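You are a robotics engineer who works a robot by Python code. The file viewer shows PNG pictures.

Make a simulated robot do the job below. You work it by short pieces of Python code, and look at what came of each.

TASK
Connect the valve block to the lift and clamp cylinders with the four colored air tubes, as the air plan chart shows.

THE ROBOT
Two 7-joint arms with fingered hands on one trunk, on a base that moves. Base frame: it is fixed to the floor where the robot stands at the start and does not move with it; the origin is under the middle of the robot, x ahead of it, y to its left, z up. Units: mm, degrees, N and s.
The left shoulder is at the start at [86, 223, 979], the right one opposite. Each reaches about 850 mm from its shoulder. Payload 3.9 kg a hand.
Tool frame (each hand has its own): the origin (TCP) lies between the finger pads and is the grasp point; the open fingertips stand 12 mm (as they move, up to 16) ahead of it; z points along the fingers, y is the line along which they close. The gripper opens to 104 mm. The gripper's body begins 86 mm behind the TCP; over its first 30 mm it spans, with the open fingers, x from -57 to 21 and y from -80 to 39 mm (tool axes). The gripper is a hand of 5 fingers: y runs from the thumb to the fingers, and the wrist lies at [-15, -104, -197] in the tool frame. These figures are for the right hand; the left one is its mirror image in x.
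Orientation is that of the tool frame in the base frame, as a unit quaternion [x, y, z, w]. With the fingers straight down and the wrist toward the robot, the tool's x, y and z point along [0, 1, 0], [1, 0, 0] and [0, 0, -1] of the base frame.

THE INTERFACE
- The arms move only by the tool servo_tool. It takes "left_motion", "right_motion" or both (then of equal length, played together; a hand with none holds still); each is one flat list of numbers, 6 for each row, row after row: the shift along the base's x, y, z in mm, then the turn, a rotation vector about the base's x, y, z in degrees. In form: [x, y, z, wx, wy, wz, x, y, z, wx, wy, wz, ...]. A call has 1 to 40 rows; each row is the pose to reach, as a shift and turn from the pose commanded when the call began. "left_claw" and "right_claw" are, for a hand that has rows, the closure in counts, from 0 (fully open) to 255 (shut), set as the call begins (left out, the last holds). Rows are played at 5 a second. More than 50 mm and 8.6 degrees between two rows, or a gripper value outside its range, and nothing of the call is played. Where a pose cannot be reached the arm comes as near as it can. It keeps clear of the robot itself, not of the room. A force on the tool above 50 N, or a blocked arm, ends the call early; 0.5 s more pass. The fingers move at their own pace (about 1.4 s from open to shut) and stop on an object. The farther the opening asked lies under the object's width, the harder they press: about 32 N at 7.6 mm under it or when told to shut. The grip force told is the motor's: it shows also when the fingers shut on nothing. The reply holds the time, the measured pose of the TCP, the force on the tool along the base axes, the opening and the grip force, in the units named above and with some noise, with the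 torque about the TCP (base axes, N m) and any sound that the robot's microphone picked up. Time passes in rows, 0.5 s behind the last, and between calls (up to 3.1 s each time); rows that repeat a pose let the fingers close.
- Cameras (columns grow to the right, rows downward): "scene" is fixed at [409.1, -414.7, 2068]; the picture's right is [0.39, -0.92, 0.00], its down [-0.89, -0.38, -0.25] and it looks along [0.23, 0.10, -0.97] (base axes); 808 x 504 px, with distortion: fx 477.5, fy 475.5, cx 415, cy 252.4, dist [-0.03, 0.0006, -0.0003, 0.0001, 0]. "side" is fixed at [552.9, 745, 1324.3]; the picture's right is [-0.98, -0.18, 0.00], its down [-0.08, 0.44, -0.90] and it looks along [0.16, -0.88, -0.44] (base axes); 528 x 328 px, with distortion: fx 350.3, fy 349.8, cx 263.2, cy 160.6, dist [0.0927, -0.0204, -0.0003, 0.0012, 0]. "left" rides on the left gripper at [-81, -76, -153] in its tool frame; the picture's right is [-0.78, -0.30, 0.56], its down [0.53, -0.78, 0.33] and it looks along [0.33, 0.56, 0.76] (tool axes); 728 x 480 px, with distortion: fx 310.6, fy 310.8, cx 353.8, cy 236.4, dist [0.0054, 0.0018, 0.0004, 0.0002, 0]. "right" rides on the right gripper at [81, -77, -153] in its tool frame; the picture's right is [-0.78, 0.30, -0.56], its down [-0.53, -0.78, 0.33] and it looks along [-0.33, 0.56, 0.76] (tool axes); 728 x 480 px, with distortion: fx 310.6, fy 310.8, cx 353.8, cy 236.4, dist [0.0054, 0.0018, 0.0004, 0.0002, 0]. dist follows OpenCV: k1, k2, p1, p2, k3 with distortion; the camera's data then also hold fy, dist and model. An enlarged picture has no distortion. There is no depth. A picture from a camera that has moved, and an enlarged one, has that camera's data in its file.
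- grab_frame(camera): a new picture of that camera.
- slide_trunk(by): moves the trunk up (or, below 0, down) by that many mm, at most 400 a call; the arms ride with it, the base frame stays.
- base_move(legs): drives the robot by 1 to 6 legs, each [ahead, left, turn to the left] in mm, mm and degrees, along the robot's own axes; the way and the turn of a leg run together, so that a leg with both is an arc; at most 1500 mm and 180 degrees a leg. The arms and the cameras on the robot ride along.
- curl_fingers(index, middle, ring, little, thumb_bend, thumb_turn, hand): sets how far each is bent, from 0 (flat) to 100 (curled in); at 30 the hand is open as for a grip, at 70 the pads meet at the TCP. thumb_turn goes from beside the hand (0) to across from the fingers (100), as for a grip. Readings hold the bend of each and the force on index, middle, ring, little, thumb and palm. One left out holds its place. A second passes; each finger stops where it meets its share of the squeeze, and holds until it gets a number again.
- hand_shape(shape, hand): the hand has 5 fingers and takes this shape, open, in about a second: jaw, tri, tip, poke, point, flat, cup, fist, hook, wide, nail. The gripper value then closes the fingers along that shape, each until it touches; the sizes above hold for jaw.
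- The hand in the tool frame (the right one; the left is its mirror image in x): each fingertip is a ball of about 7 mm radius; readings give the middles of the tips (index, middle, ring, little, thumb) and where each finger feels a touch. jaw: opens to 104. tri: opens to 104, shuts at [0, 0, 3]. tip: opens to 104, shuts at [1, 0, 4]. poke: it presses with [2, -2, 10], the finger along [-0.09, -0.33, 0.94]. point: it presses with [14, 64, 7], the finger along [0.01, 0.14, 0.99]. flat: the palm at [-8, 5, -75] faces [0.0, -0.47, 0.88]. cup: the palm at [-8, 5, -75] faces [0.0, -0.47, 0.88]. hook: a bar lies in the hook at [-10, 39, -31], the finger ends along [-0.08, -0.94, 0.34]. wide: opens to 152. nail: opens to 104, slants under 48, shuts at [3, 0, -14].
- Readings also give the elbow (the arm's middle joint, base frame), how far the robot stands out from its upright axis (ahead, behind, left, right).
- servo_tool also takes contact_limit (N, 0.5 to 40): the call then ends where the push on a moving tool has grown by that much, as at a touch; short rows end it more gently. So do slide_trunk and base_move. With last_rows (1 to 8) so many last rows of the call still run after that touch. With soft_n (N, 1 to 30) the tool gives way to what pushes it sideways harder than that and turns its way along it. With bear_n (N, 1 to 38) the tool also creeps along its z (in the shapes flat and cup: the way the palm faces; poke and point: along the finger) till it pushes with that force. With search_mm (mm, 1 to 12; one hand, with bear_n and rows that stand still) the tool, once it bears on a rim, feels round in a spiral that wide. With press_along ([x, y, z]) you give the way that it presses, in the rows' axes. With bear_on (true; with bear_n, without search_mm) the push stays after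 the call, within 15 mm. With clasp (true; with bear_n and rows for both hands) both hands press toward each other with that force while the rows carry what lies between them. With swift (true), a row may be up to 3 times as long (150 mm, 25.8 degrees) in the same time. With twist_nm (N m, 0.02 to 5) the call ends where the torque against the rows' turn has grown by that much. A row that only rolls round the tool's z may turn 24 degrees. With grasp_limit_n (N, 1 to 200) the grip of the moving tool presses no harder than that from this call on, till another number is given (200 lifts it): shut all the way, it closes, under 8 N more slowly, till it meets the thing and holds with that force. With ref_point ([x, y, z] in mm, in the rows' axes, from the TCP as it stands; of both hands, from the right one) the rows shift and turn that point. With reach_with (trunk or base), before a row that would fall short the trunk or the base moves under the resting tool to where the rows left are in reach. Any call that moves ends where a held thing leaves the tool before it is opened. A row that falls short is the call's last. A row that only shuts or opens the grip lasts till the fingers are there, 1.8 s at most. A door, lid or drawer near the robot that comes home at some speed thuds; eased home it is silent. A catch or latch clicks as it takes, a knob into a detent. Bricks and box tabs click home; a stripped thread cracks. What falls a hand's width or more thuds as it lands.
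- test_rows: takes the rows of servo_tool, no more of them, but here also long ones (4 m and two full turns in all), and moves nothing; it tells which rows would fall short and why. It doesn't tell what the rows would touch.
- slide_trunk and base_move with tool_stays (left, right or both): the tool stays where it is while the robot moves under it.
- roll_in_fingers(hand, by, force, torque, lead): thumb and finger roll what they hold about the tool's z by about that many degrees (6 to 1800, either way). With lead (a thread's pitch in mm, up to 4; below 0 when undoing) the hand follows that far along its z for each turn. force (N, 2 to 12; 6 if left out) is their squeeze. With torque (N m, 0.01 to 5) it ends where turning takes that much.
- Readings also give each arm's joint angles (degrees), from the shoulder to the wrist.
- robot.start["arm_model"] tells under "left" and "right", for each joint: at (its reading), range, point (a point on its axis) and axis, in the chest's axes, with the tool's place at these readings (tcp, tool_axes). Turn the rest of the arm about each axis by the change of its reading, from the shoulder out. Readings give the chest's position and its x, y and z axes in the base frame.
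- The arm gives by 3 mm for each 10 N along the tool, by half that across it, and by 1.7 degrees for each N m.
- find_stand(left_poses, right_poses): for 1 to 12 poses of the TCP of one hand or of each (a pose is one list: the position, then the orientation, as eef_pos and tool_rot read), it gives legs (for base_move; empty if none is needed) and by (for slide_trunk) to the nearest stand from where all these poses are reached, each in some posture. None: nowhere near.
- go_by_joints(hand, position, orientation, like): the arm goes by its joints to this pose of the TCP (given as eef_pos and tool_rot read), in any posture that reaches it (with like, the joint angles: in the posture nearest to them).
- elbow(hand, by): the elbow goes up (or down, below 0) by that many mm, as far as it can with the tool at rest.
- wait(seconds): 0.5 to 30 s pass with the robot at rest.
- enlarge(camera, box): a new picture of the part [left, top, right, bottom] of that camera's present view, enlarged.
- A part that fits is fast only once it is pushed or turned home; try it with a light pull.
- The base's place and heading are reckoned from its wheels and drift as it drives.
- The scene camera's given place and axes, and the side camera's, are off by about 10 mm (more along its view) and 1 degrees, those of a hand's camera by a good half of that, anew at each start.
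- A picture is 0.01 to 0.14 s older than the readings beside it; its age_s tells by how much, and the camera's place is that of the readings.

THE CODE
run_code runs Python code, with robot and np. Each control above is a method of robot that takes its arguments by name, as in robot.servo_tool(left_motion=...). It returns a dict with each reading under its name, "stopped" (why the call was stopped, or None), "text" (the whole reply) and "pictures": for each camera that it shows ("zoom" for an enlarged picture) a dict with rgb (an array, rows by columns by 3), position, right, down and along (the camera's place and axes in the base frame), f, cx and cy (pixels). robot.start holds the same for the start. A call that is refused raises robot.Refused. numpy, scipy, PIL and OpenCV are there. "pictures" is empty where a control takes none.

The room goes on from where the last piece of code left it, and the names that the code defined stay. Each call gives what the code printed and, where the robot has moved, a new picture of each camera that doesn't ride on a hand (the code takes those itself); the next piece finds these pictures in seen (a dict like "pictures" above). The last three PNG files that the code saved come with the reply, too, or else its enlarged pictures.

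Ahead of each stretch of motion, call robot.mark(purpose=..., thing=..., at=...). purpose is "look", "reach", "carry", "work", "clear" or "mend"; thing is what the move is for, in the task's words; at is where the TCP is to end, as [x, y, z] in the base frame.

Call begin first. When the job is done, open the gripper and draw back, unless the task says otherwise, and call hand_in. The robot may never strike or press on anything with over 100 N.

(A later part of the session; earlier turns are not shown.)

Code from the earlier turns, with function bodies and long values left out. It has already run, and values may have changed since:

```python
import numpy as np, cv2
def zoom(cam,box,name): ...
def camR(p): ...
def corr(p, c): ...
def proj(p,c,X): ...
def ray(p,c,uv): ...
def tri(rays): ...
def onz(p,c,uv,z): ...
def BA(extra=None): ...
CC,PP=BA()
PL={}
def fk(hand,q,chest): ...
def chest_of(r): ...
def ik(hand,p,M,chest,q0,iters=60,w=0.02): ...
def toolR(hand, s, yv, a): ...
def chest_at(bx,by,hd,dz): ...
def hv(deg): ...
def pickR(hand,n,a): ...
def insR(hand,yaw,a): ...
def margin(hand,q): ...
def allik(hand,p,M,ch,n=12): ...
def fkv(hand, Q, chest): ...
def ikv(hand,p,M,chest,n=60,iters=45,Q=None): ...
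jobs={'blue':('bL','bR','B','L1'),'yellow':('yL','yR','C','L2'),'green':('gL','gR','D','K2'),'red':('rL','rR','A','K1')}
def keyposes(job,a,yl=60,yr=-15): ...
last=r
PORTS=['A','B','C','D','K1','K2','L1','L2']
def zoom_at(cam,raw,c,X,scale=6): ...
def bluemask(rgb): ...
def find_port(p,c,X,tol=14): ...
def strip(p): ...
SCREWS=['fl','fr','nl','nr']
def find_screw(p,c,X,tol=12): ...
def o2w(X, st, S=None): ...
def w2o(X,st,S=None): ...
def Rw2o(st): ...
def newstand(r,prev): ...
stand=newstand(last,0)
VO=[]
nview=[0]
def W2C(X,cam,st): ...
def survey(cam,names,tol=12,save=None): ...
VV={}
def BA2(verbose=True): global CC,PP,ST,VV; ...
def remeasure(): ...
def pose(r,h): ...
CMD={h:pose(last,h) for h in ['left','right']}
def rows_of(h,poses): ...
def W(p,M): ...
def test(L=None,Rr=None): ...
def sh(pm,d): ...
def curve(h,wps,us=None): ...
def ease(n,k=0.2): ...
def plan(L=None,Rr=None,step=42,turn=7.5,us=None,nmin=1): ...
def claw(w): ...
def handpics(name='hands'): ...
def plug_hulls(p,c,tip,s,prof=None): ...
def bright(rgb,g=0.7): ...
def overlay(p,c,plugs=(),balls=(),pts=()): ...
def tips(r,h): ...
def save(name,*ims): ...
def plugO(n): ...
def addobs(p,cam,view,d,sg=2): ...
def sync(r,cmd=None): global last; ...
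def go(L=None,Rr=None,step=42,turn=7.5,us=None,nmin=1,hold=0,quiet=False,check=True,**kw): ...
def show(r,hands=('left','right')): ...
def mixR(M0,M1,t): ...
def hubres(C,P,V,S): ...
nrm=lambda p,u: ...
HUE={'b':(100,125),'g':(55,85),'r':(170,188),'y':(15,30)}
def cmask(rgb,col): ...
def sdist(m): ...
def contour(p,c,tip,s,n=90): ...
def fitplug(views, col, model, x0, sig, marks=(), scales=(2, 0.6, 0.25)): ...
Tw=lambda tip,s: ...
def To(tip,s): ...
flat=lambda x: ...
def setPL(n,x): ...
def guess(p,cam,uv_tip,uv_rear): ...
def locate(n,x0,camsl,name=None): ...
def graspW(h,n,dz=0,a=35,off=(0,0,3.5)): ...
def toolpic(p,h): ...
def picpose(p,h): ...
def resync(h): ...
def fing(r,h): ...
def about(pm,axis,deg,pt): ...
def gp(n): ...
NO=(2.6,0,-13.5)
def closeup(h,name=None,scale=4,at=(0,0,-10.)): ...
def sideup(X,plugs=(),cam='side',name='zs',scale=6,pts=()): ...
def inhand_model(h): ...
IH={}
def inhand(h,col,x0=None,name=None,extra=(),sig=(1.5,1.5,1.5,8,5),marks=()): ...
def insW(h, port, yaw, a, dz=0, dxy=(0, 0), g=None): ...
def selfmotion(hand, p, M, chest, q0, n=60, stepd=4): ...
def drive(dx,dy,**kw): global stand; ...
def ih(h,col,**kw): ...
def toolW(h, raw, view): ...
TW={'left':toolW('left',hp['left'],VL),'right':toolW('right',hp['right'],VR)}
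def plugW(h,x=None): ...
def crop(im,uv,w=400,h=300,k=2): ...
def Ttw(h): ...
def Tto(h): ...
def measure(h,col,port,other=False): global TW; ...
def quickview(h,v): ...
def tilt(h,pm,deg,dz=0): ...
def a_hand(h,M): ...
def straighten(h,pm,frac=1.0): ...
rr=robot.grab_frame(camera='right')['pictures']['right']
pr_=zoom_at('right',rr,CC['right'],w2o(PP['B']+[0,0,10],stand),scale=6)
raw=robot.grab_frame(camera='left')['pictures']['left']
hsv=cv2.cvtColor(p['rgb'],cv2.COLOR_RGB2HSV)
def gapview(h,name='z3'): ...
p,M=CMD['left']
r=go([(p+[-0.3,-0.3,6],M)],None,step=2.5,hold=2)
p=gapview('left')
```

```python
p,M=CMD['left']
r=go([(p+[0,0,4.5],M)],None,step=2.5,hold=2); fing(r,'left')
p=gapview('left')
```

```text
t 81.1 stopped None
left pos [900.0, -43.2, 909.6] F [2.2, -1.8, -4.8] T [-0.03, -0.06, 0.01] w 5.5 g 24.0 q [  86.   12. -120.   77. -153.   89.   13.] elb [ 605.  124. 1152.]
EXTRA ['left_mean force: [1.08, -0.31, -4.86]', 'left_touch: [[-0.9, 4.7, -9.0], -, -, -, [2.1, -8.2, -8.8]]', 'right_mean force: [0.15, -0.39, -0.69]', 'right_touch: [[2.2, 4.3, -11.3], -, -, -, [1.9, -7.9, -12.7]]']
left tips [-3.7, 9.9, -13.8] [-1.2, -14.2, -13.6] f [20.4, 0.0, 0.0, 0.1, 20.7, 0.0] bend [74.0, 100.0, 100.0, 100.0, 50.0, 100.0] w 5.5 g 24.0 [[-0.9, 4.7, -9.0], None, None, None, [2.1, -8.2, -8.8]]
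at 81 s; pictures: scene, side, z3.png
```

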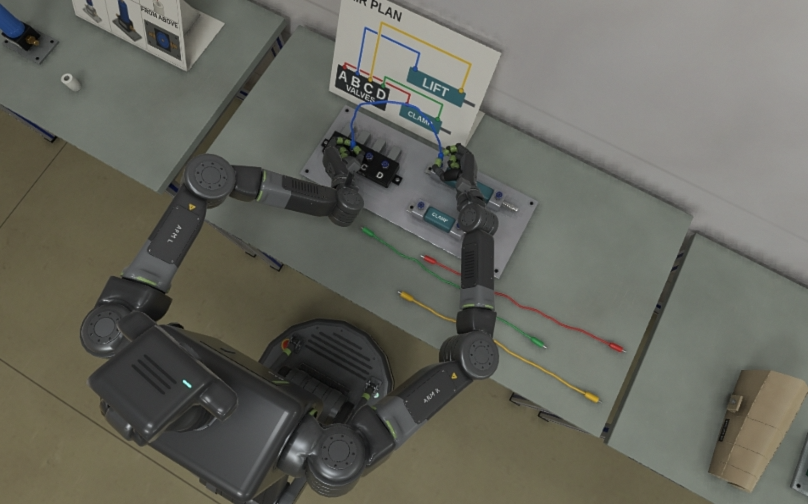

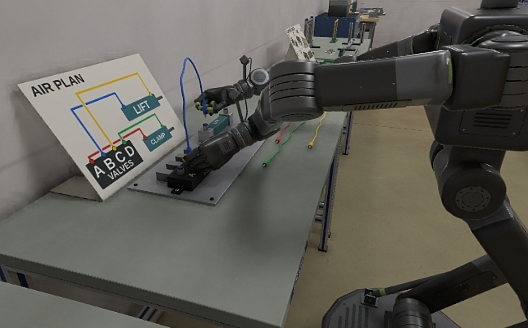

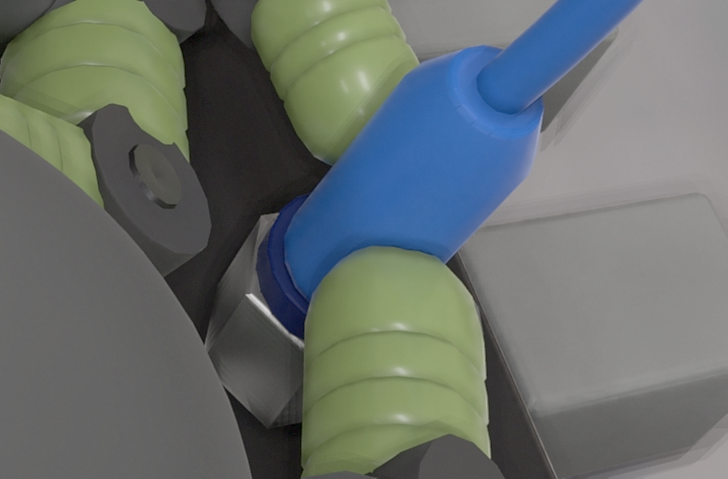

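```python
def multifit(h,col,port,views=('side','scene'),sig=(2,2,2,8,5)):
    raw=survey(h,PORTS+SCREWS,tol=6); v=h+str(nview[0])
    if any(o['view']==v for o in VO): quickview(h,v)
    else: print('no marks seen')
    p=ih(h,col); TW[h]=toolW(h,raw,v); vs=[(p,CC[h],Tw)]; print(' own',plugW(h)[0]-PP[port],plugW(h)[1])
    tip,s_=plugW(h)
    for cam in views:
        if cam in('side','scene'):
            rw=robot.grab_frame(camera=cam)['pictures'][cam]; vs.append((zoom_at(cam,rw,CC[cam],tip-20*s_),CC[cam],Ttw(h)))
        else:
            rw=survey(cam,PORTS+SCREWS,tol=6); v2=cam+str(nview[0]); quickview(cam,v2)
            z=zoom_at(cam,rw,CC[cam],w2o(tip-20*s_,stand),scale=5)
            if z is not None: vs.append((z,CC[cam]+VV[v2],Tto(h)))
    x,q=fitplug(vs,col,inhand_model(h),IH[h],sig,scales=(1,.5,.3)); IH[h]=x
    tip,s_=plugW(h); print(' all',x,q,'tip-port',tip-PP[port],s_)
    ims=[]
    for z,c,T in vs:
        tp,sp=T(*inhand_model(h)(x)); pt=PP[port] if T is not Tw else TW[h][1].T@(PP[port]-TW[h][0])
        if T is not Tw and z['position'][2]<1300 and abs(z['position'][1]-745)>1: pt=w2o(PP[port],stand)
        im=overlay(z,c,[(tp,sp)],pts=[pt]); k=1 if z['rgb'].shape[1]==728 else 2
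        ims.append(crop(im,proj(z,c,tp-15*sp),400,360,k))
    save('z'+h,np.hstack(ims)); return tip-PP[port],s_
err,s_=multifit('right','b','L1')
pl,Ml=CMD['left']; pr,Mr=CMD['right']
robot.mark(purpose='clear',thing='blue tube, valve end',at=(pl-110*Ml[:,2]+[0,0,25]).round().tolist())
r=go([(pl+[0,0,-3],Ml)],None,nmin=1,left_claw=claw(27),hold=1); fing(r,'left')
robot.mark(purpose='carry',thing='blue tube to the lift cylinder rear port; the left hand draws back',at=(pr-err+[0,0,4]).round().tolist())
dv=Rw2o(stand)@np.array([-err[0],-err[1],0])
r=go([(pl-30*Ml[:,2],Ml),(pl-110*Ml[:,2]+[0,0,25],Ml)],[(pr+dv+[0,0,-(err[2]-4)*.5],Mr),(pr+dv+[0,0,-(err[2]-4)],Mr)],us=[0,.4,1],step=25,hold=1)
err,s_=multifit('right','b','L1')
```

```text
right right12 [('C', [1.8, -0.2]), ('D', [1.6, 0.1]), ('fl', [2.0, 0.1])]
right in hand [  1.32  -3.41 -12.    23.18  -1.77] [0.72]
 own [-2.74 -0.33 22.83] [-0.04 -0.01 -1.  ]
 all [  1.7   -3.69 -12.22  23.35  -1.36] [0.67, 0.64, 0.54] tip-port [-2.82 -0.27 23.26] [-0.03 -0.01 -1.  ]
t 82.2 stopped None
left pos [897.0, -41.7, 908.3] F [0.0, 0.1, 0.6] T [-0.01, -0.01, 0.02] w 25.9 g 0.1 q [  86.   12. -120.   77. -153.   89.   13.] elb [ 605.  124. 1152.]
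EXTRA ['right_touch: [[1.6, 4.5, -10.9], -, -, -, [2.2, -7.5, -13.4]]']
left tips [-2.9, 20.2, -12.9] [-1.4, -21.5, -13.4] f [0.0, 0.0, 0.0, 0.0, 0.0, 0.0] bend [71.0, 97.0, 100.0, 100.0, 50.0, 100.0] w 25.9 g 0.1 None
t 85.3 stopped None
left pos [804.0, -27.5, 993.6] F [0.6, -0.2, 0.1] T [0.0, -0.01, 0.0] w 26.8 g 0.0 q [ 100.   18. -123.  107. -142.  104.   22.] elb [ 598.  160. 1238.]
right pos [932.2, -263.6, 940.2] F [0.2, -0.2, -0.5] T [-0.01, -0.02, -0.01] w 8.0 g 6.0 q [ 61.  24. -60.  52. 111. -23.  18.] elb [ 486. -485. 1048.]
EXTRA ['right_touch: [[2.2, 5.0, -10.7], -, -, -, [2.6, -7.7, -13.6]]']
right right13 [('C', [0.5, -0.2]), ('D', [0.0, 0.3]), ('fl', [0.9, 0.6])]
right in hand [  1.45  -3.5  -12.23  23.1   -1.42] [0.72]
 own [-0.83 -0.95  3.47] [-0.03 -0.01 -1.  ]
 all [  1.64  -3.66 -12.24  23.42  -1.06] [0.69, 0.63, 0.58] tip-port [-0.78 -0.75  3.64] [-0.02 -0.01 -1.  ]
at 85 s; pictures: scene, side, zright.png
```

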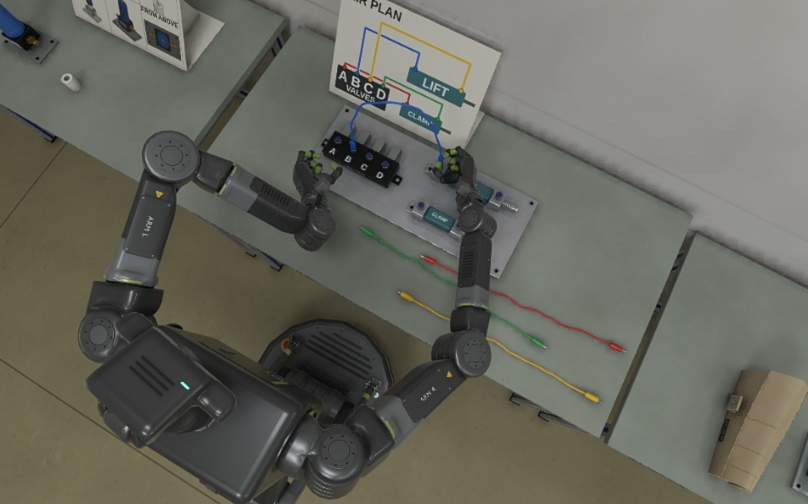

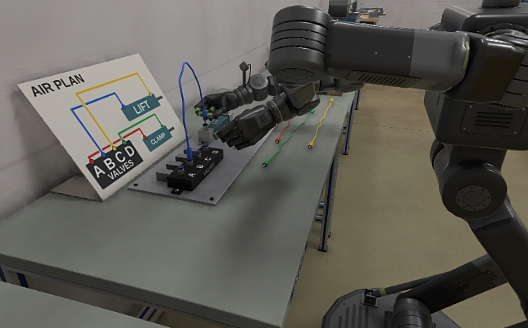

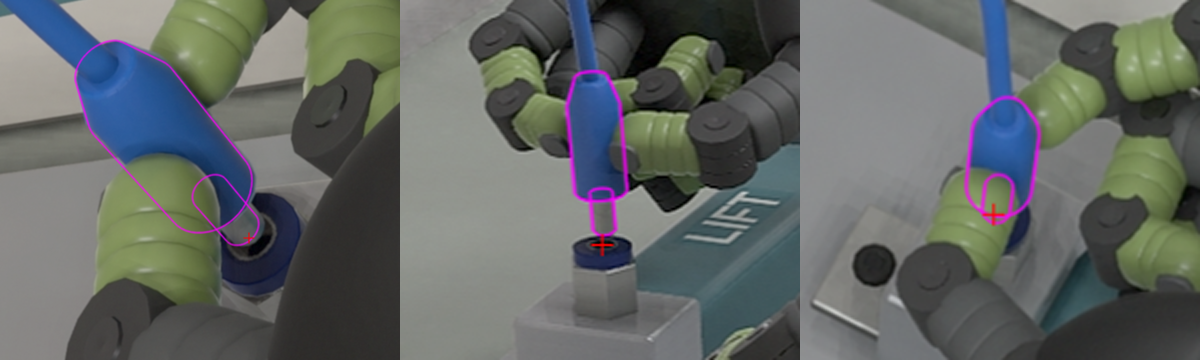

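```python
raw=robot.grab_frame(camera='right')['pictures']['right']
z=toolpic(zoom_at('right',toolpic(raw,'right'),CC['right'],np.array([0,0,-10.]),scale=4),'right')
tp,sp=inhand_model('right')(IH['right']); c0=proj(z,CC['right'],tp-15*sp)
def port_in_hand(h,z,uv,port):
    o,d_=ray(z,CC[h],uv); p,M=TW[h]; o=p+M@o; d_=M@d_; return o+d_*(PP[port][2]-o[2])/d_[2]
Pm=port_in_hand('right',z,c0+np.array([254,237])-[199.5,179.5],'L1'); print(Pm-PP['L1'])
tgtP=PP['L1']+0.6*(Pm-PP['L1']); err=plugW('right')[0]-tgtP; print(err)
def tilt(h,pm,deg,dz=0):
    p,M=pm; g=p+M@IH[h][:3]; sg=1 if h=='left' else -1
    p2,M2=about(pm,M[:,1]*sg,deg,g); return p2+[0,0,dz],M2
p,M=CMD['right']; dv=Rw2o(stand)@np.array([-err[0],-err[1],0])
robot.mark(purpose='work',thing='blue tube into the lift cylinder rear port',at=(p+dv-[0,0,err[2]+11]).round().tolist())
r=go(None,[(p+dv+[0,0,-err[2]+1.5],M),(p+dv+[0,0,-err[2]-3.5],M)],step=2,contact_limit=3,hold=1); fing(r,'right')
e,s_=measure('right','b','L1')
```

```text
[-0.1 -1.   0. ]
[-0.72 -0.15  3.64]
t 86.7 stopped None
right pos [931.7, -261.0, 935.0] F [0.9, 0.1, 0.4] T [0.01, 0.0, -0.01] w 7.9 g 5.9 q [ 60.  23. -59.  50. 111. -24.  17.] elb [ 488. -479. 1047.]
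EXTRA ['right_touch: [[1.9, 4.8, -11.5], -, -, -, [2.1, -8.0, -13.0]]']
right tips [3.4, 9.7, -14.0] [2.1, -14.1, -15.2] f [5.9, 0.0, 0.0, 0.0, 6.0, 0.0] bend [74.0, 100.0, 100.0, 100.0, 50.0, 100.0] w 7.9 g 5.9 [[1.9, 4.8, -11.5], None, None, None, [2.1, -8.0, -13.0]]
right right14 [('C', [-0.6, 0.9]), ('D', [-1.0, 1.4]), ('fl', [-0.5, 1.3])]
right in hand [  1.43  -3.39 -12.17  22.48  -0.94] [0.68]
right tip-port [ 0.26  0.15 -1.38] dir [-0.02 -0.03 -1.  ]
at 87 s; pictures: scene, side, zright.png
```

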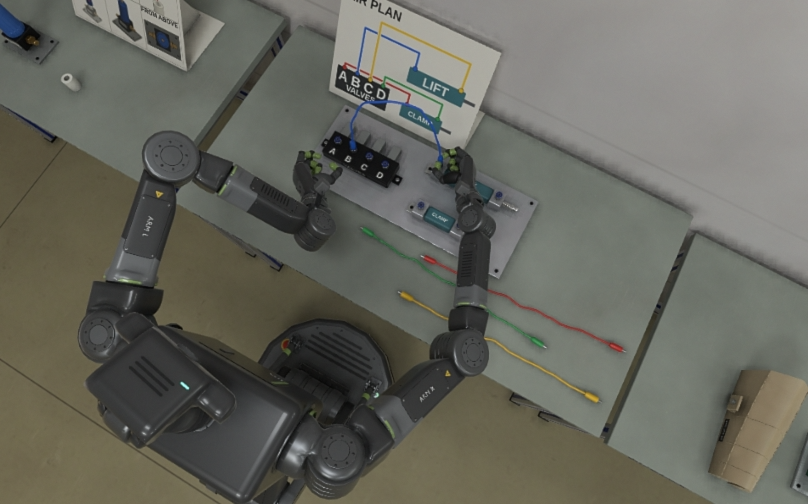

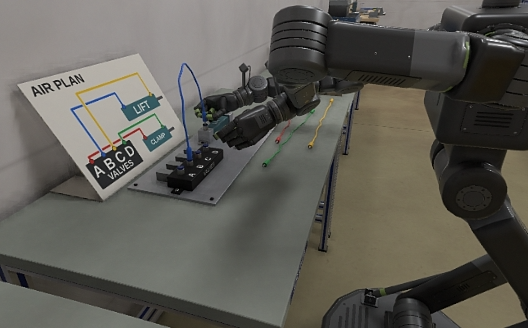

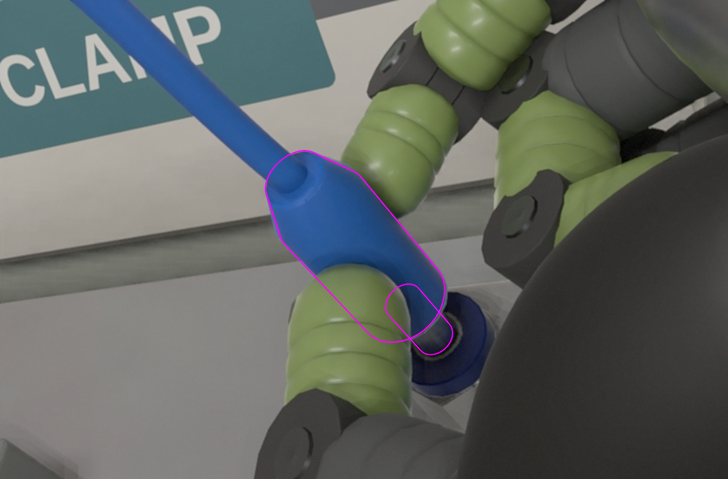

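```python
pm=(CMD['right'][0]+[0,-0.5,0],CMD['right'][1])
r=go(None,[tilt('right',pm,1,-2),tilt('right',pm,7,-5)],step=2,turn=2.5,contact_limit=6); fing(r,'right'); print(a_hand('right',CMD['right'][1]))
IH['right'][3]+=4
e,s_=measure('right','b','L1')
```

```text
t 88.2 stopped None
right pos [932.7, -262.3, 930.4] F [0.1, 1.6, 3.9] T [-0.02, -0.01, 0.0] w 7.9 g 11.9 q [ 65.  24. -68.  52. 103. -22.  27.] elb [ 493. -488. 1066.]
EXTRA ['right_touch: [[1.6, 4.1, -9.9], -, -, -, [1.0, -8.7, -10.3]]']
right tips [3.4, 9.7, -14.0] [2.9, -14.0, -14.6] f [11.8, 0.0, 0.0, 0.0, 12.4, 0.0] bend [75.0, 100.0, 100.0, 100.0, 50.0, 100.0] w 7.9 g 11.9 [[1.6, 4.1, -9.9], None, None, None, [1.0, -8.7, -10.3]]
31.000000000000018
right right15 [('C', [1.0, 1.6]), ('D', [0.8, 1.9]), ('fl', [0.8, 2.0])]
right in hand [  2.12  -3.36 -12.04  29.13  -3.36] [0.71]
right tip-port [ 0.38 -0.27 -5.51] dir [-0.06 -0.02 -1.  ]
at 88 s; pictures: scene, side, zright.png
```

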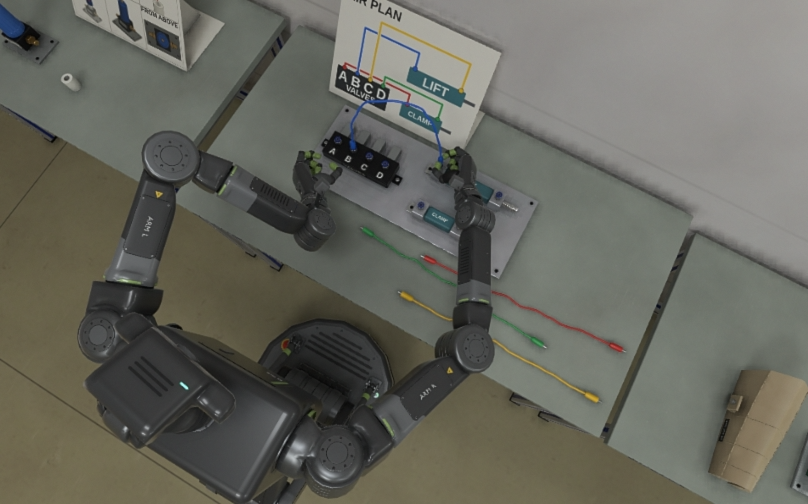

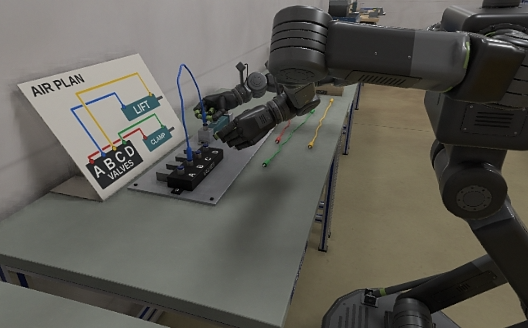

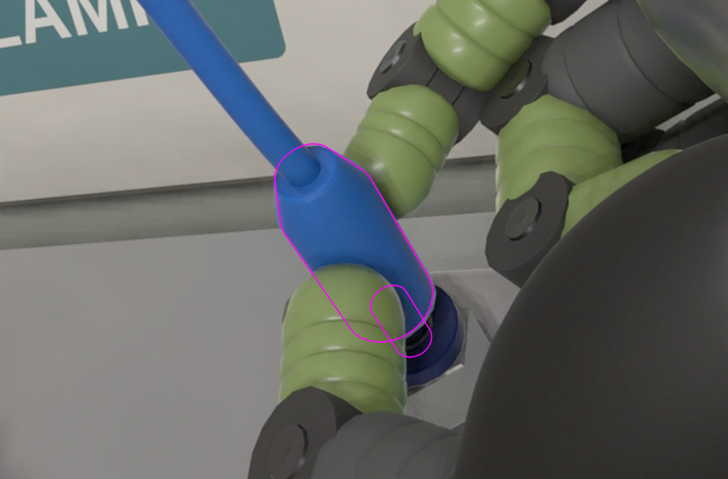

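```python
p,M=CMD['right']
r=go(None,[(p+[-1,-0.3,-3],M),(p+[-1,-0.3,-13],M)],step=2.5,contact_limit=16,hold=1,grasp_limit_n=24); fing(r,'right')
p=gapview('right'); p=sideup(PP['L1']+[0,0,15])
```

```text
t 90.4 stopped None
right pos [931.9, -264.7, 920.9] F [0.7, 0.2, 10.4] T [-0.05, -0.03, 0.0] w 7.4 g 24.4 q [ 63.  24. -66.  51. 104. -22.  24.] elb [ 494. -482. 1058.]
EXTRA ['right_touch: [[1.1, 5.2, -10.7], -, -, -, [3.0, -7.7, -10.7]]', 'heard: snap']
right tips [4.1, 10.6, -14.1] [5.1, -12.8, -15.7] f [22.7, 0.0, 0.1, 0.0, 23.8, 0.0] bend [75.0, 100.0, 100.0, 100.0, 50.0, 100.0] w 7.4 g 24.4 [[1.1, 5.2, -10.7], None, None, None, [3.0, -7.7, -10.7]]
at 90 s; pictures: scene, side, z3.png, zs.png
```

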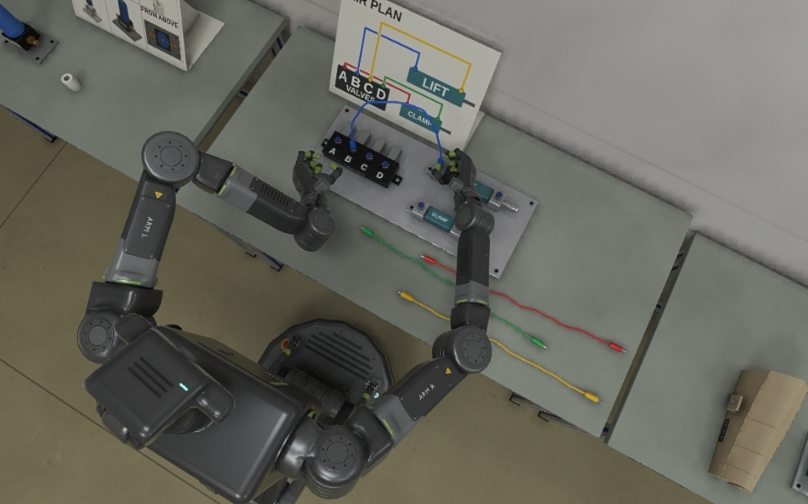

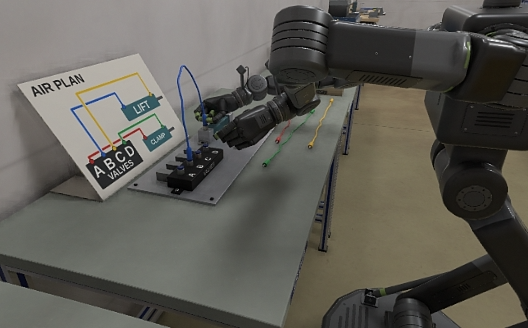

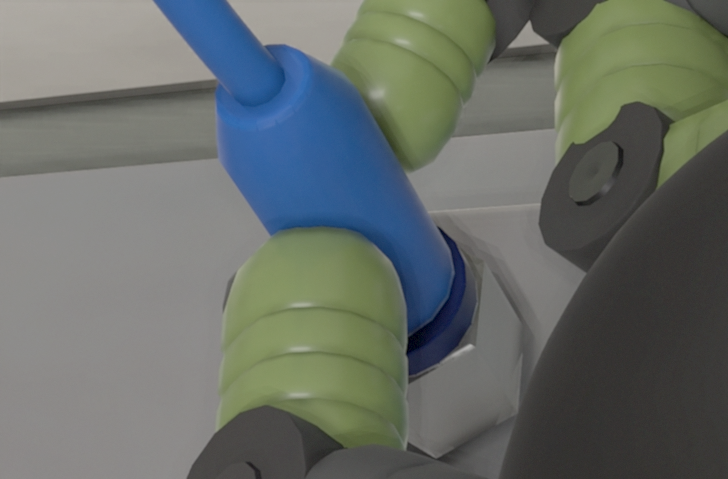

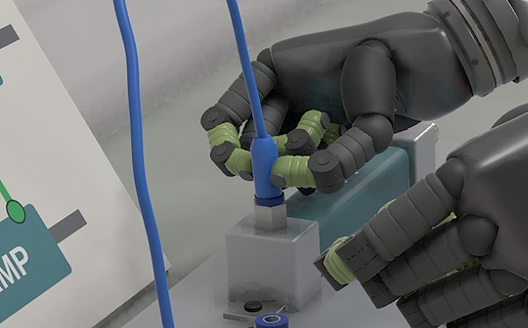

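```python
p,M=CMD['right']
r=go(None,[(p+[0,0,9.5],M)],step=3.5,hold=2); fing(r,'right')
p=gapview('right')
# plan the next stands
def branches(h,pm,ch):
    sc,Q,pts=ikv(h,*pm,ch,n=50); out=[]
    for cond in [lambda q:q[5]>0 and q[4]<0, lambda q:q[5]<0 and -100<q[4]<164 and q[6]>-100]:
        k=[i for i in range(len(sc)) if cond(Q[i]) and Q[i,1]<100]
        out.append(int(sc[k[0]]) if k else None)
    return out
cp,cR=chest_of(last); b0=np.array(list(last['robot x, y, heading'][:2])+[0])
G={'left':np.array([-5.3,-1,-12.3]),'right':np.array([1.6,-3,-12.3])}
for job in ['yellow','green','red']:
    l,r_,pl,pr=jobs[job]
    for b in [(130,-350),(170,-420),(200,-300),(235,-250),(200,-200)]:
        ch=(cp+np.array([b[0],b[1],0])-b0,cR)
        print(job,b,'pickL',branches('left',graspW('left',l,0,35,NO),ch),'pickR',branches('right',graspW('right',r_,0,35,NO),ch),'insL',branches('left',insW('left',pl,85,22,0,g=G['left']),ch),'insR',branches('right',insW('right',pr,-15 if job!='red' else -55,26,0,g=G['right']),ch))
```

```text
t 92.1 stopped None
right pos [929.5, -262.5, 925.4] F [-2.5, 1.6, 0.0] T [0.03, 0.03, -0.04] w 6.8 g 23.9 q [ 64.  24. -67.  52. 103. -22.  27.] elb [ 495. -486. 1062.]
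EXTRA ['left_mean force: [-0.16, -0.04, -0.3]', 'right_mean force: [-1.65, 1.52, -0.97]', 'right_touch: [[2.0, 3.5, -10.8], -, -, -, [-0.5, -8.4, -10.7]]']
right tips [5.1, 9.7, -14.3] [0.7, -13.6, -14.0] f [16.1, 0.0, 0.1, 0.0, 19.1, 0.1] bend [75.0, 100.0, 100.0, 100.0, 50.0, 100.0] w 6.8 g 23.9 [[2.0, 3.5, -10.8], None, None, None, [-0.5, -8.4, -10.7]]
yellow (130, -350) pickL [21, 17] pickR [3, 33] insL [8, 23] insR [-99, -99]
yellow (170, -420) pickL [18, 14] pickR [0, 20] insL [2, 22] insR [-99, 17]
yellow (200, -300) pickL [15, 15] pickR [-99, 27] insL [8, 16] insR [9, 41]
yellow (235, -250) pickL [7, 8] pickR [-99, 29] insL [12, 14] insR [13, 49]
yellow (200, -200) pickL [3, 5] pickR [4, 42] insL [15, 18] insR [0, 28]
green (130, -350) pickL [19, 35] pickR [19, 26] insL [11, 23] insR [39, 42]
green (170, -420) pickL [11, 35] pickR [22, 17] insL [4, 21] insR [16, 38]
green (200, -300) pickL [20, 23] pickR [10, 24] insL [12, 15] insR [30, 55]
green (235, -250) pickL [23, 18] pickR [4, 23] insL [14, 13] insR [33, 50]
green (200, -200) pickL [25, 21] pickR [5, 33] insL [17, 18] insR [44, 56]
red (130, -350) pickL [24, 26] pickR [16, 56] insL [6, 25] insR [6, 7]
red (170, -420) pickL [26, 22] pickR [11, 46] insL [14, 24] insR [-99, 0]
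red (200, -300) pickL [17, 19] pickR [10, 53] insL [1, 19] insR [6, 24]
red (235, -250) pickL [11, 11] pickR [9, 54] insL [4, 16] insR [2, 24]
red (200, -200) pickL [0, 2] pickR [19, 70] insL [9, 17] insR [-99, 25]
at 92 s; pictures: scene, side, z3.png
```

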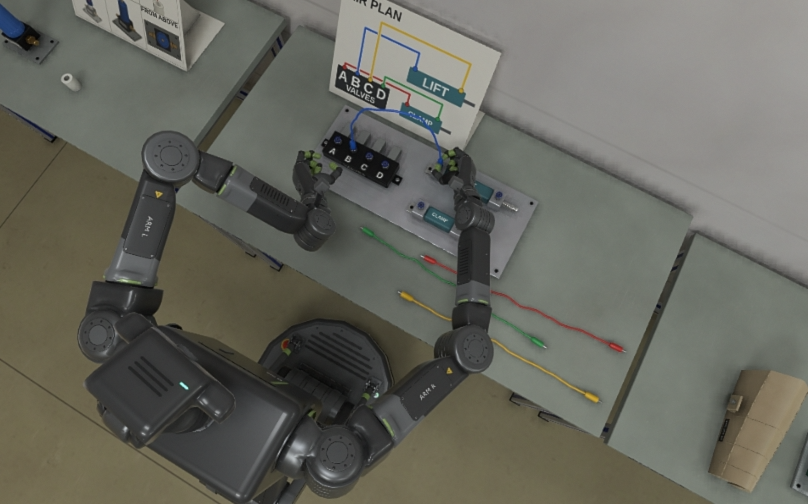

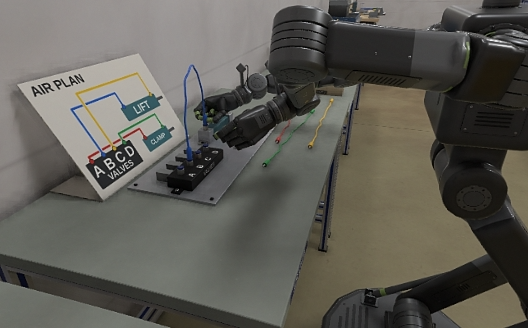

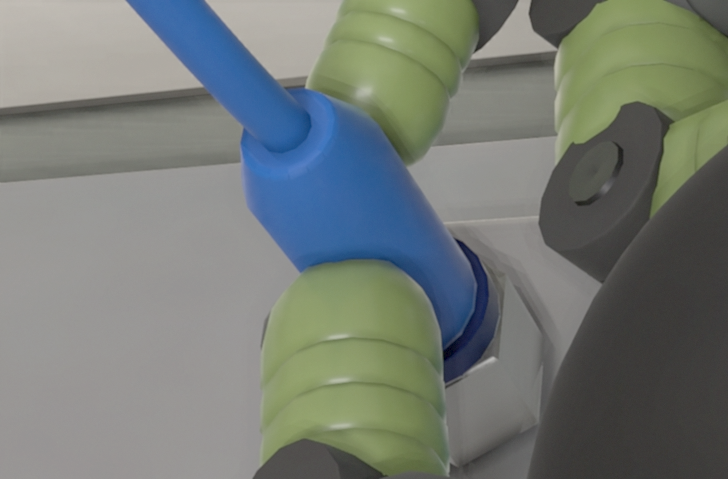

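```python
p,M=CMD['right']
r=go(None,[(p+[0,0,3],M)],step=3.5,hold=2); fing(r,'right')
p=gapview('right')
```

```text
t 93.4 stopped None
right pos [931.3, -264.2, 926.6] F [1.5, 2.6, -2.4] T [0.06, -0.05, -0.02] w 6.0 g 24.0 q [ 64.  24. -68.  52. 102. -22.  28.] elb [ 493. -488. 1064.]
EXTRA ['left_mean force: [0.21, 0.11, -0.25]', 'right_mean force: [1.19, 2.3, -1.65]', 'right_touch: [[-0.3, 4.0, -9.8], -, -, -, [-2.4, -9.4, -9.4]]']
right tips [4.3, 8.6, -12.2] [0.7, -13.6, -14.0] f [22.5, 0.0, 0.1, 0.0, 22.1, 0.0] bend [75.0, 100.0, 100.0, 100.0, 50.0, 100.0] w 6.0 g 24.0 [[-0.3, 4.0, -9.8], None, None, None, [-2.4, -9.4, -9.4]]
at 93 s; pictures: scene, side, z3.png
```

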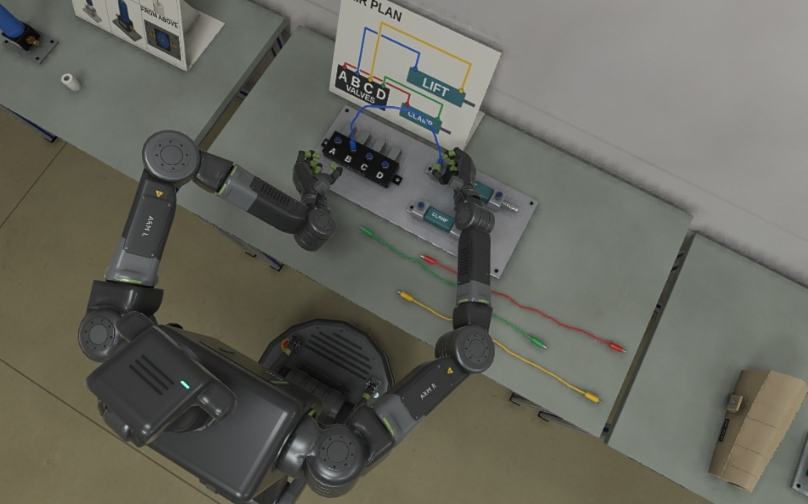

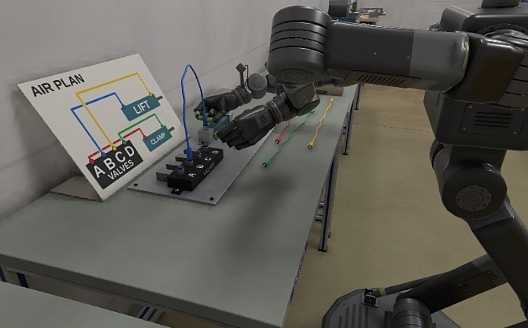

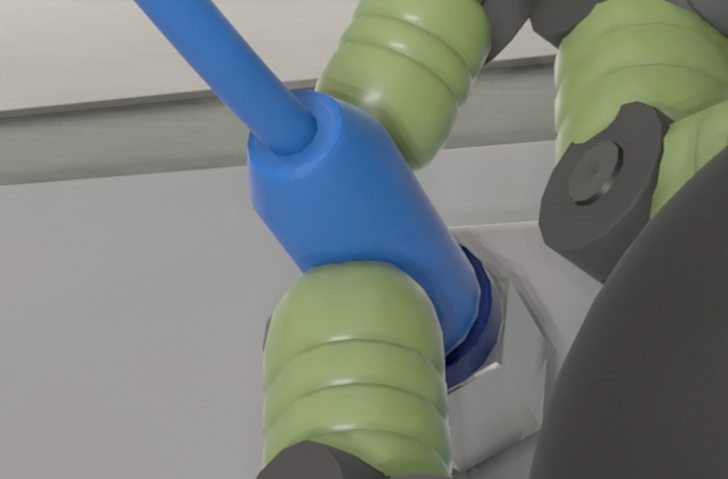

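```python
pr,Mr=CMD['right']
robot.mark(purpose='clear',thing='blue tube, lift end',at=(pr-40*Mr[:,2]).round().tolist())
r=go(None,[(pr+[0,0,-2],Mr)],nmin=1,right_claw=claw(27),hold=1); fing(r,'right')
resync('left'); resync('right')
remeasure()
for n in ['yL','yR','gL','gR','rL','rR']:
    x0=[*(PL[n]['tip']-23*PL[n]['s'])[:2],np.degrees(np.arctan2(PL[n]['s'][1],PL[n]['s'][0]))]
    locate(n,x0,['scene'],'l'+n[0]+n[1])
pl,Ml=CMD['left']; pr,Mr=CMD['right']
AP=36
def bshift(b): return np.array([b[0],b[1],0])-np.array(list(last['robot x, y, heading'][:2])+[0])
for b1,b2 in [((190,-310),(235,-250)),((205,-290),(205,-290)),((200,-330),(230,-280)),((170,-330),(220,-270))]:
  d1,d2=bshift(b1),bshift(b2)
  for yl in [100]:
    L=[(pl+[-20,-5,5],Ml),sh(graspW('left','yL',80,AP,NO),d1),sh(graspW('left','yL',0,AP,NO),d1),sh(graspW('left','yL',60,AP,NO),d1),sh(insW('left','C',yl,26,50,(-100,-60),G['left']),d2),sh(insW('left','C',yl,22,0,g=G['left']),d2),sh(insW('left','C',yl,32,-12,g=G['left']),d2)]
    Rr=[(pr-60*Mr[:,2]+[0,0,15],Mr),sh(graspW('right','yR',80,AP,NO),d1),sh(graspW('right','yR',0,AP,NO),d1),sh(graspW('right','yR',60,AP,NO),d1),sh(insW('right','L2',-15,26,50,(-100,0),G['right']),d2),sh(insW('right','L2',-15,22,0,g=G['right']),d2),sh(insW('right','L2',-15,32,-12,g=G['right']),d2)]
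    print(b1,b2,yl,end=''); test(L,Rr)
```

```text
t 94.5 stopped None
right pos [930.4, -264.6, 925.9] F [0.2, 0.0, 0.6] T [-0.03, 0.0, 0.0] w 25.9 g 0.0 q [ 64.  24. -68.  52. 103. -22.  27.] elb [ 494. -484. 1063.]
right tips [2.4, 20.0, -13.3] [-0.8, -22.4, -13.5] f [0.0, 0.0, 0.1, 0.0, 0.0, 0.2] bend [71.0, 97.0, 100.0, 100.0, 50.0, 100.0] w 25.9 g 0.0 None
yL [ 587.27 -320.54   83.52] -> [ 587.41 -320.22   83.31] [0.89]
yR [ 529.13 -836.52  -96.74] -> [ 529.1  -835.19  -96.6 ] [0.92]
gL [ 706.83 -162.68   80.54] -> [ 706.53 -162.17   78.7 ] [0.93]
gR [ 603.39 -670.98 -101.15] -> [ 603.83 -670.05 -101.31] [0.93]
rL [ 697.63 -338.66   86.3 ] -> [ 698.12 -338.46   86.15] [0.86]
rR [ 665.98 -857.13  -93.33] -> [ 666.32 -855.7   -93.47] [0.86]
(190, -310) (235, -250) 100  every row is in reach
(205, -290) (205, -290) 100  every row is in reach
(200, -330) (230, -280) 100  every row is in reach
(170, -330) (220, -270) 100  every row is in reach
at 94 s; pictures: scene, side, lgR.png, lrL.png, lrR.png
```

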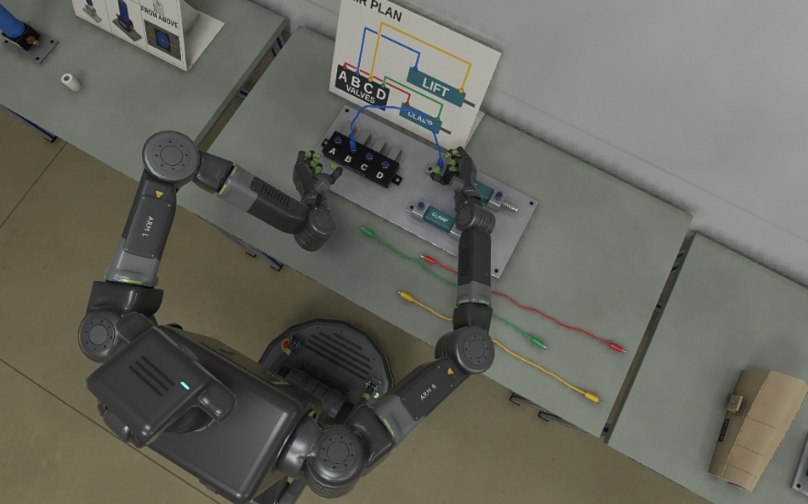

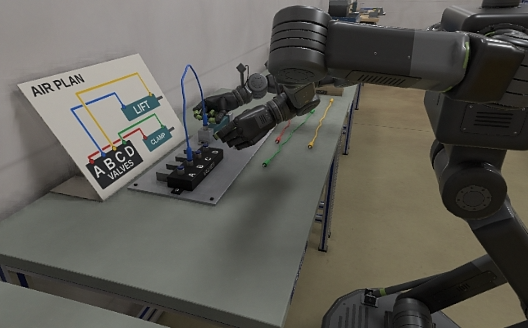

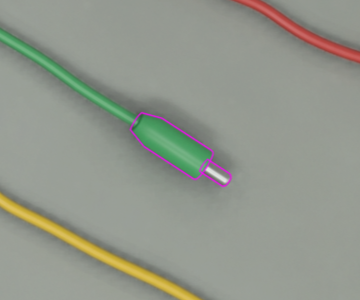

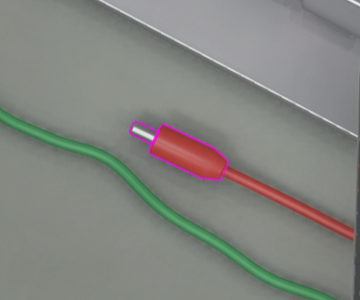

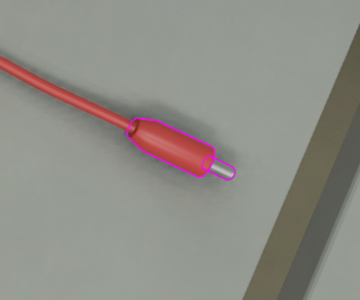

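```python
d=bshift((208,-290))
tl=sh(graspW('left','yL',60,AP,NO),d); tr=sh(graspW('right','yR',60,AP,NO),d)
robot.mark(purpose='reach',thing='yellow tube, both ends',at=graspW('left','yL',0,AP,NO)[0].round().tolist())
L=[(pl+[-25,-10,0],mixR(Ml,tl[1],.1)),(np.array([690,-100,985.]),mixR(Ml,tl[1],.55)),tl]
Rr=[(pr-45*Mr[:,2]+[0,0,10],Mr),(np.array([745,-480,1020.]),mixR(Mr,tr[1],.5)),tr]
r=go(L,Rr,us=[0,.14,.58,1],step=45,turn=8)
if not r['stopped']: r=drive(d[0],d[1]); show(r)
hp=handpics()
```

```text
t 100.1 stopped None
left pos [612.9, -139.8, 904.9] F [1.2, 0.2, -0.5] T [0.01, 0.0, 0.01] w 26.8 g 0.0 q [  95.   -5. -116.  105. -119.  106.  -81.] elb [ 593.   26. 1210.]
right pos [552.9, -669.7, 909.2] F [0.9, -1.0, -0.3] T [-0.01, -0.03, 0.0] w 26.9 g 0.0 q [  78.   92. -102.  124.   22.  -64.   46.] elb [ 206. -668. 1192.]
base [210.7, -290.5, -5.9] None
t 102.4 stopped None
left pos [587.0, -308.1, 905.0] F [0.4, 0.5, -0.4] T [0.04, 0.0, -0.02] w 26.8 g 0.1 q [  95.   -5. -116.  105. -119.  106.  -81.] elb [ 569. -143. 1212.]
right pos [523.7, -838.0, 907.8] F [0.1, -0.8, -0.6] T [-0.01, 0.02, -0.03] w 26.9 g 0.0 q [  78.   92. -102.  124.   21.  -64.   46.] elb [ 174. -838. 1192.]
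at 102 s; pictures: scene, side, hands.png
```

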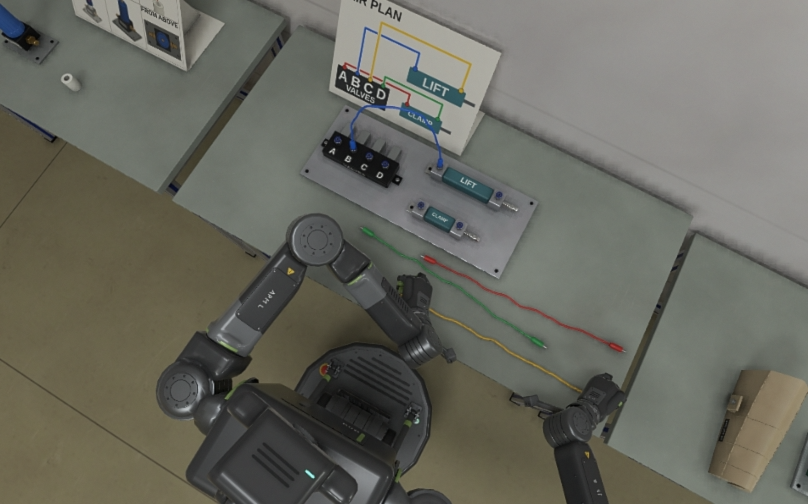

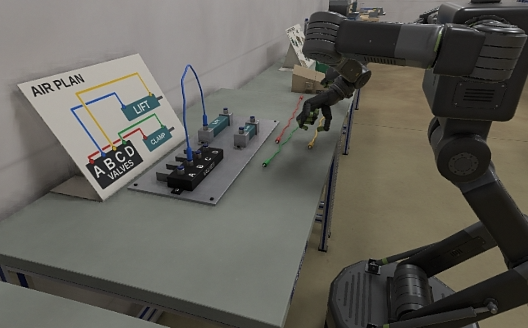

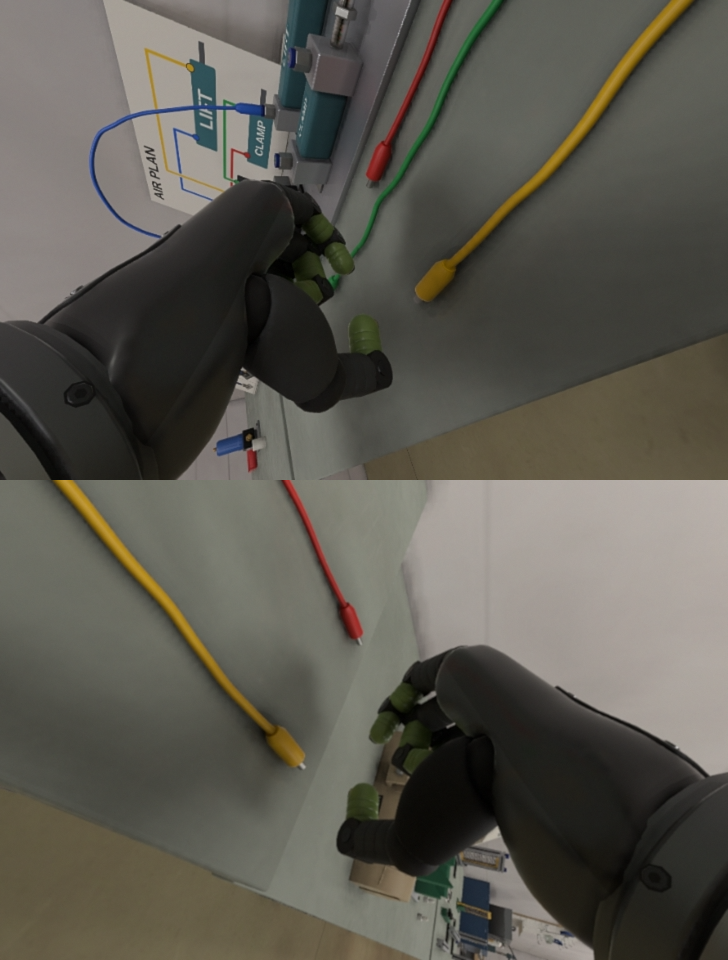

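```python
def x_of(n): return np.array([*(PL[n]['tip']-23*PL[n]['s'])[:2],np.degrees(np.arctan2(PL[n]['s'][1],PL[n]['s'][0]))])
def refine(h,n):
    resync(h); x0=x_of(n); x=locate(n,x0,[h],'l'+h); return x-x0
refine('left','yL'); refine('right','yR')
r=go([graspW('left','yL',14,AP,NO)],[graspW('right','yR',14,AP,NO)],step=22,us=None)
refine('left','yL'); refine('right','yR')
for h,n in [('left','yL'),('right','yR')]: print(h,CMD[h][0]-graspW(h,n,0,AP,NO)[0])
```

```text
yL [ 587.41 -320.22   83.31] -> [ 588.34 -317.17   84.07] [0.7]
yR [ 529.1  -835.19  -96.6 ] -> [ 529.28 -832.15  -96.27] [0.78]
t 103.5 stopped None
left pos [587.2, -307.3, 862.1] F [-0.1, 0.4, 0.2] T [-0.03, -0.01, 0.0] w 26.8 g 0.1 q [  83.   -2. -113.  101. -131.  111.  -85.] elb [ 567. -133. 1143.]
right pos [526.1, -836.4, 863.1] F [0.0, 0.9, -0.4] T [0.03, 0.01, 0.0] w 26.9 g 0.1 q [  74.   88. -106.  120.   14.  -62.   54.] elb [ 198. -838. 1184.]
yL [ 588.34 -317.17   84.07] -> [ 590.06 -315.99   84.87] [0.67]
yR [ 529.28 -832.15  -96.27] -> [ 528.96 -831.16  -95.82] [0.72]
left [-1.62 -2.1  15.9 ]
right [ 1.23 -0.77 13.14]
at 103 s; pictures: scene, side, lleft.png, lright.png
```

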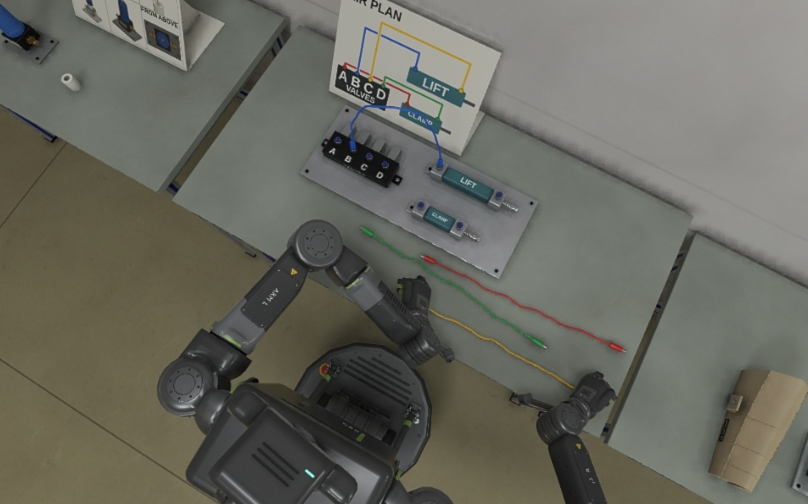

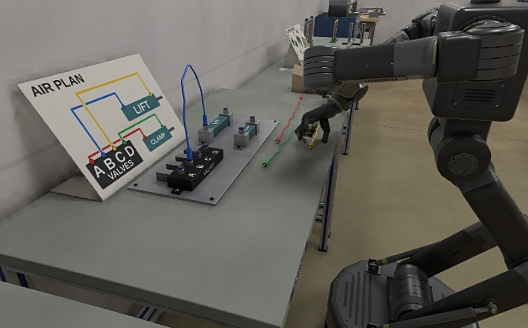

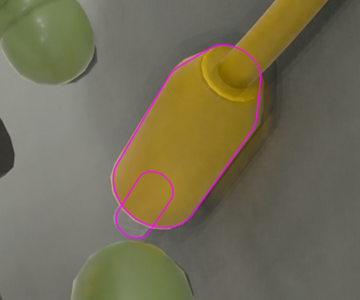

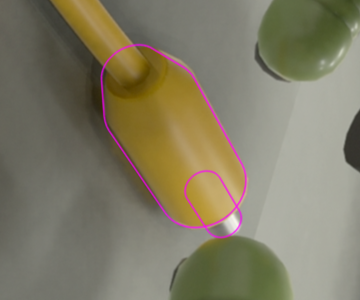

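```python
def pick(nl,nr,col):
    r=go([graspW('left',nl,2.5,AP,NO)],[graspW('right',nr,2.5,AP,NO)],step=7,quiet=True)
    r=robot.servo_tool(left_motion=[0]*6*4,right_motion=[0]*6*4,bear_n=3,press_along=[0,0,-1]); sync(r,{}); show(r)
    if not(r.get('left_touch') and r.get('right_touch')):
        print('not both on the bench'); return False
    return shut(col)
def shut(col):
    r=robot.servo_tool(left_motion=[0]*6*8,right_motion=[0]*6*8,left_claw=255,right_claw=255,grasp_limit_n=5,bear_n=3,press_along=[0,0,-1]); sync(r,{}); show(r); fing(r,'left'); fing(r,'right')
    resync('left'); resync('right'); pl,Ml=CMD['left']; pr,Mr=CMD['right']; u=(pr-pl)/np.linalg.norm(pr-pl)
    robot.mark(purpose='carry',thing={'y':'yellow','g':'green','r':'red'}[col]+' tube',at=(pl+[0,0,16]).round().tolist())
    r=go([(pl+[0,0,16]+2*u,Ml)],[(pr+[0,0,16]-2*u,Mr)],step=8); fing(r,'left'); fing(r,'right')
    inhand('left',col,x0=[*G['left'],AP-2,0]); inhand('right',col,x0=[*G['right'],AP-2,0]); return True
pick('yL','yR','y')
```

```text
t 105.6 stopped None
left pos [589.9, -306.7, 848.6] F [0.0, 0.4, 1.7] T [-0.07, -0.06, 0.04] w 27.6 g 0.0 q [  78.   -2. -112.   99. -136.  113.  -87.] elb [ 563. -124. 1117.]
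right pos [525.6, -834.7, 847.3] F [0.3, -0.3, 0.3] T [0.04, -0.02, 0.0] w 27.0 g 0.0 q [  72.   87. -107.  118.   11.  -60.   56.] elb [ 206. -839. 1182.]
EXTRA ['left_mean force: [0.43, 0.88, 2.89]', 'left_touch: [[-6.3, 17.0, -6.8], -, -, -, -]', 'right_mean force: [-0.1, -0.14, 0.08]', 'right_touch: [[6.1, 15.2, -6.7], -, -, -, -]']
t 108.8 stopped None
left pos [589.7, -306.4, 848.7] F [-0.5, 0.9, 4.7] T [-0.05, 0.01, -0.03] w 9.7 g 5.1 q [  78.   -1. -111.   99. -135.  112.  -87.] elb [ 563. -122. 1118.]
right pos [525.1, -835.1, 848.5] F [-0.1, 1.2, 3.2] T [0.02, -0.04, 0.07] w 9.1 g 4.7 q [  72.   87. -107.  118.   11.  -60.   56.] elb [ 206. -839. 1182.]
EXTRA ['left_mean force: [0.05, -0.26, 2.8]', 'left_touch: [[-3.6, 5.1, -10.1], -, -, -, [-3.6, -7.9, -12.7]]', 'right_mean force: [0.24, -0.14, 2.87]', 'right_touch: [[3.8, 5.1, -9.9], -, -, -, [1.7, -8.1, -12.8]]']
left tips [-2.6, 10.5, -13.8] [-2.3, -13.7, -14.7] f [9.0, 0.0, 0.1, 0.0, 6.3, 0.0] bend [74.0, 100.0, 100.0, 100.0, 50.0, 100.0] w 9.7 g 5.1 [[-3.6, 5.1, -10.1], None, None, None, [-3.6, -7.9, -12.7]]
right tips [3.2, 11.0, -14.3] [2.5, -14.1, -14.9] f [6.9, 0.1, 0.1, 0.0, 4.4, 0.0] bend [74.0, 98.0, 100.0, 100.0, 50.0, 100.0] w 9.1 g 4.7 [[3.8, 5.1, -9.9], None, None, None, [1.7, -8.1, -12.8]]
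t 109.8 stopped None
left pos [591.0, -307.7, 862.4] F [0.0, 1.0, 0.2] T [0.02, -0.04, 0.0] w 8.3 g 3.1 q [  80.   -1. -110.  100. -134.  114.  -88.] elb [ 566. -124. 1127.]
right pos [524.5, -834.1, 863.2] F [0.2, -0.6, 0.1] T [0.04, -0.01, 0.05] w 8.7 g 3.5 q [  73.   88. -106.  120.   13.  -61.   54.] elb [ 196. -841. 1183.]
EXTRA ['left_touch: [[-4.1, 6.5, -12.2], -, -, -, [-4.5, -7.6, -13.1]]', 'right_touch: [[2.9, 5.6, -14.0], -, -, -, [2.4, -7.8, -13.7]]']
left tips [-4.5, 11.0, -13.2] [-2.3, -13.7, -14.7] f [2.7, 0.0, 0.0, 0.1, 2.8, 0.0] bend [74.0, 97.0, 99.0, 100.0, 50.0, 100.0] w 8.3 g 3.1 [[-4.1, 6.5, -12.2], None, None, None, [-4.5, -7.6, -13.1]]
right tips [2.7, 11.3, -13.0] [2.5, -14.1, -14.9] f [3.3, 0.0, 0.0, 0.1, 3.2, 0.0] bend [74.0, 98.0, 99.0, 100.0, 50.0, 100.0] w 8.7 g 3.5 [[2.9, 5.6, -14.0], None, None, None, [2.4, -7.8, -13.7]]
left in hand [ -5.1   -1.18 -12.94  32.68   1.14] [0.74]
right in hand [  1.72  -2.48 -12.38  37.12   1.07] [0.56]
at 110 s; pictures: scene, side, zleft.png, zright.png
```

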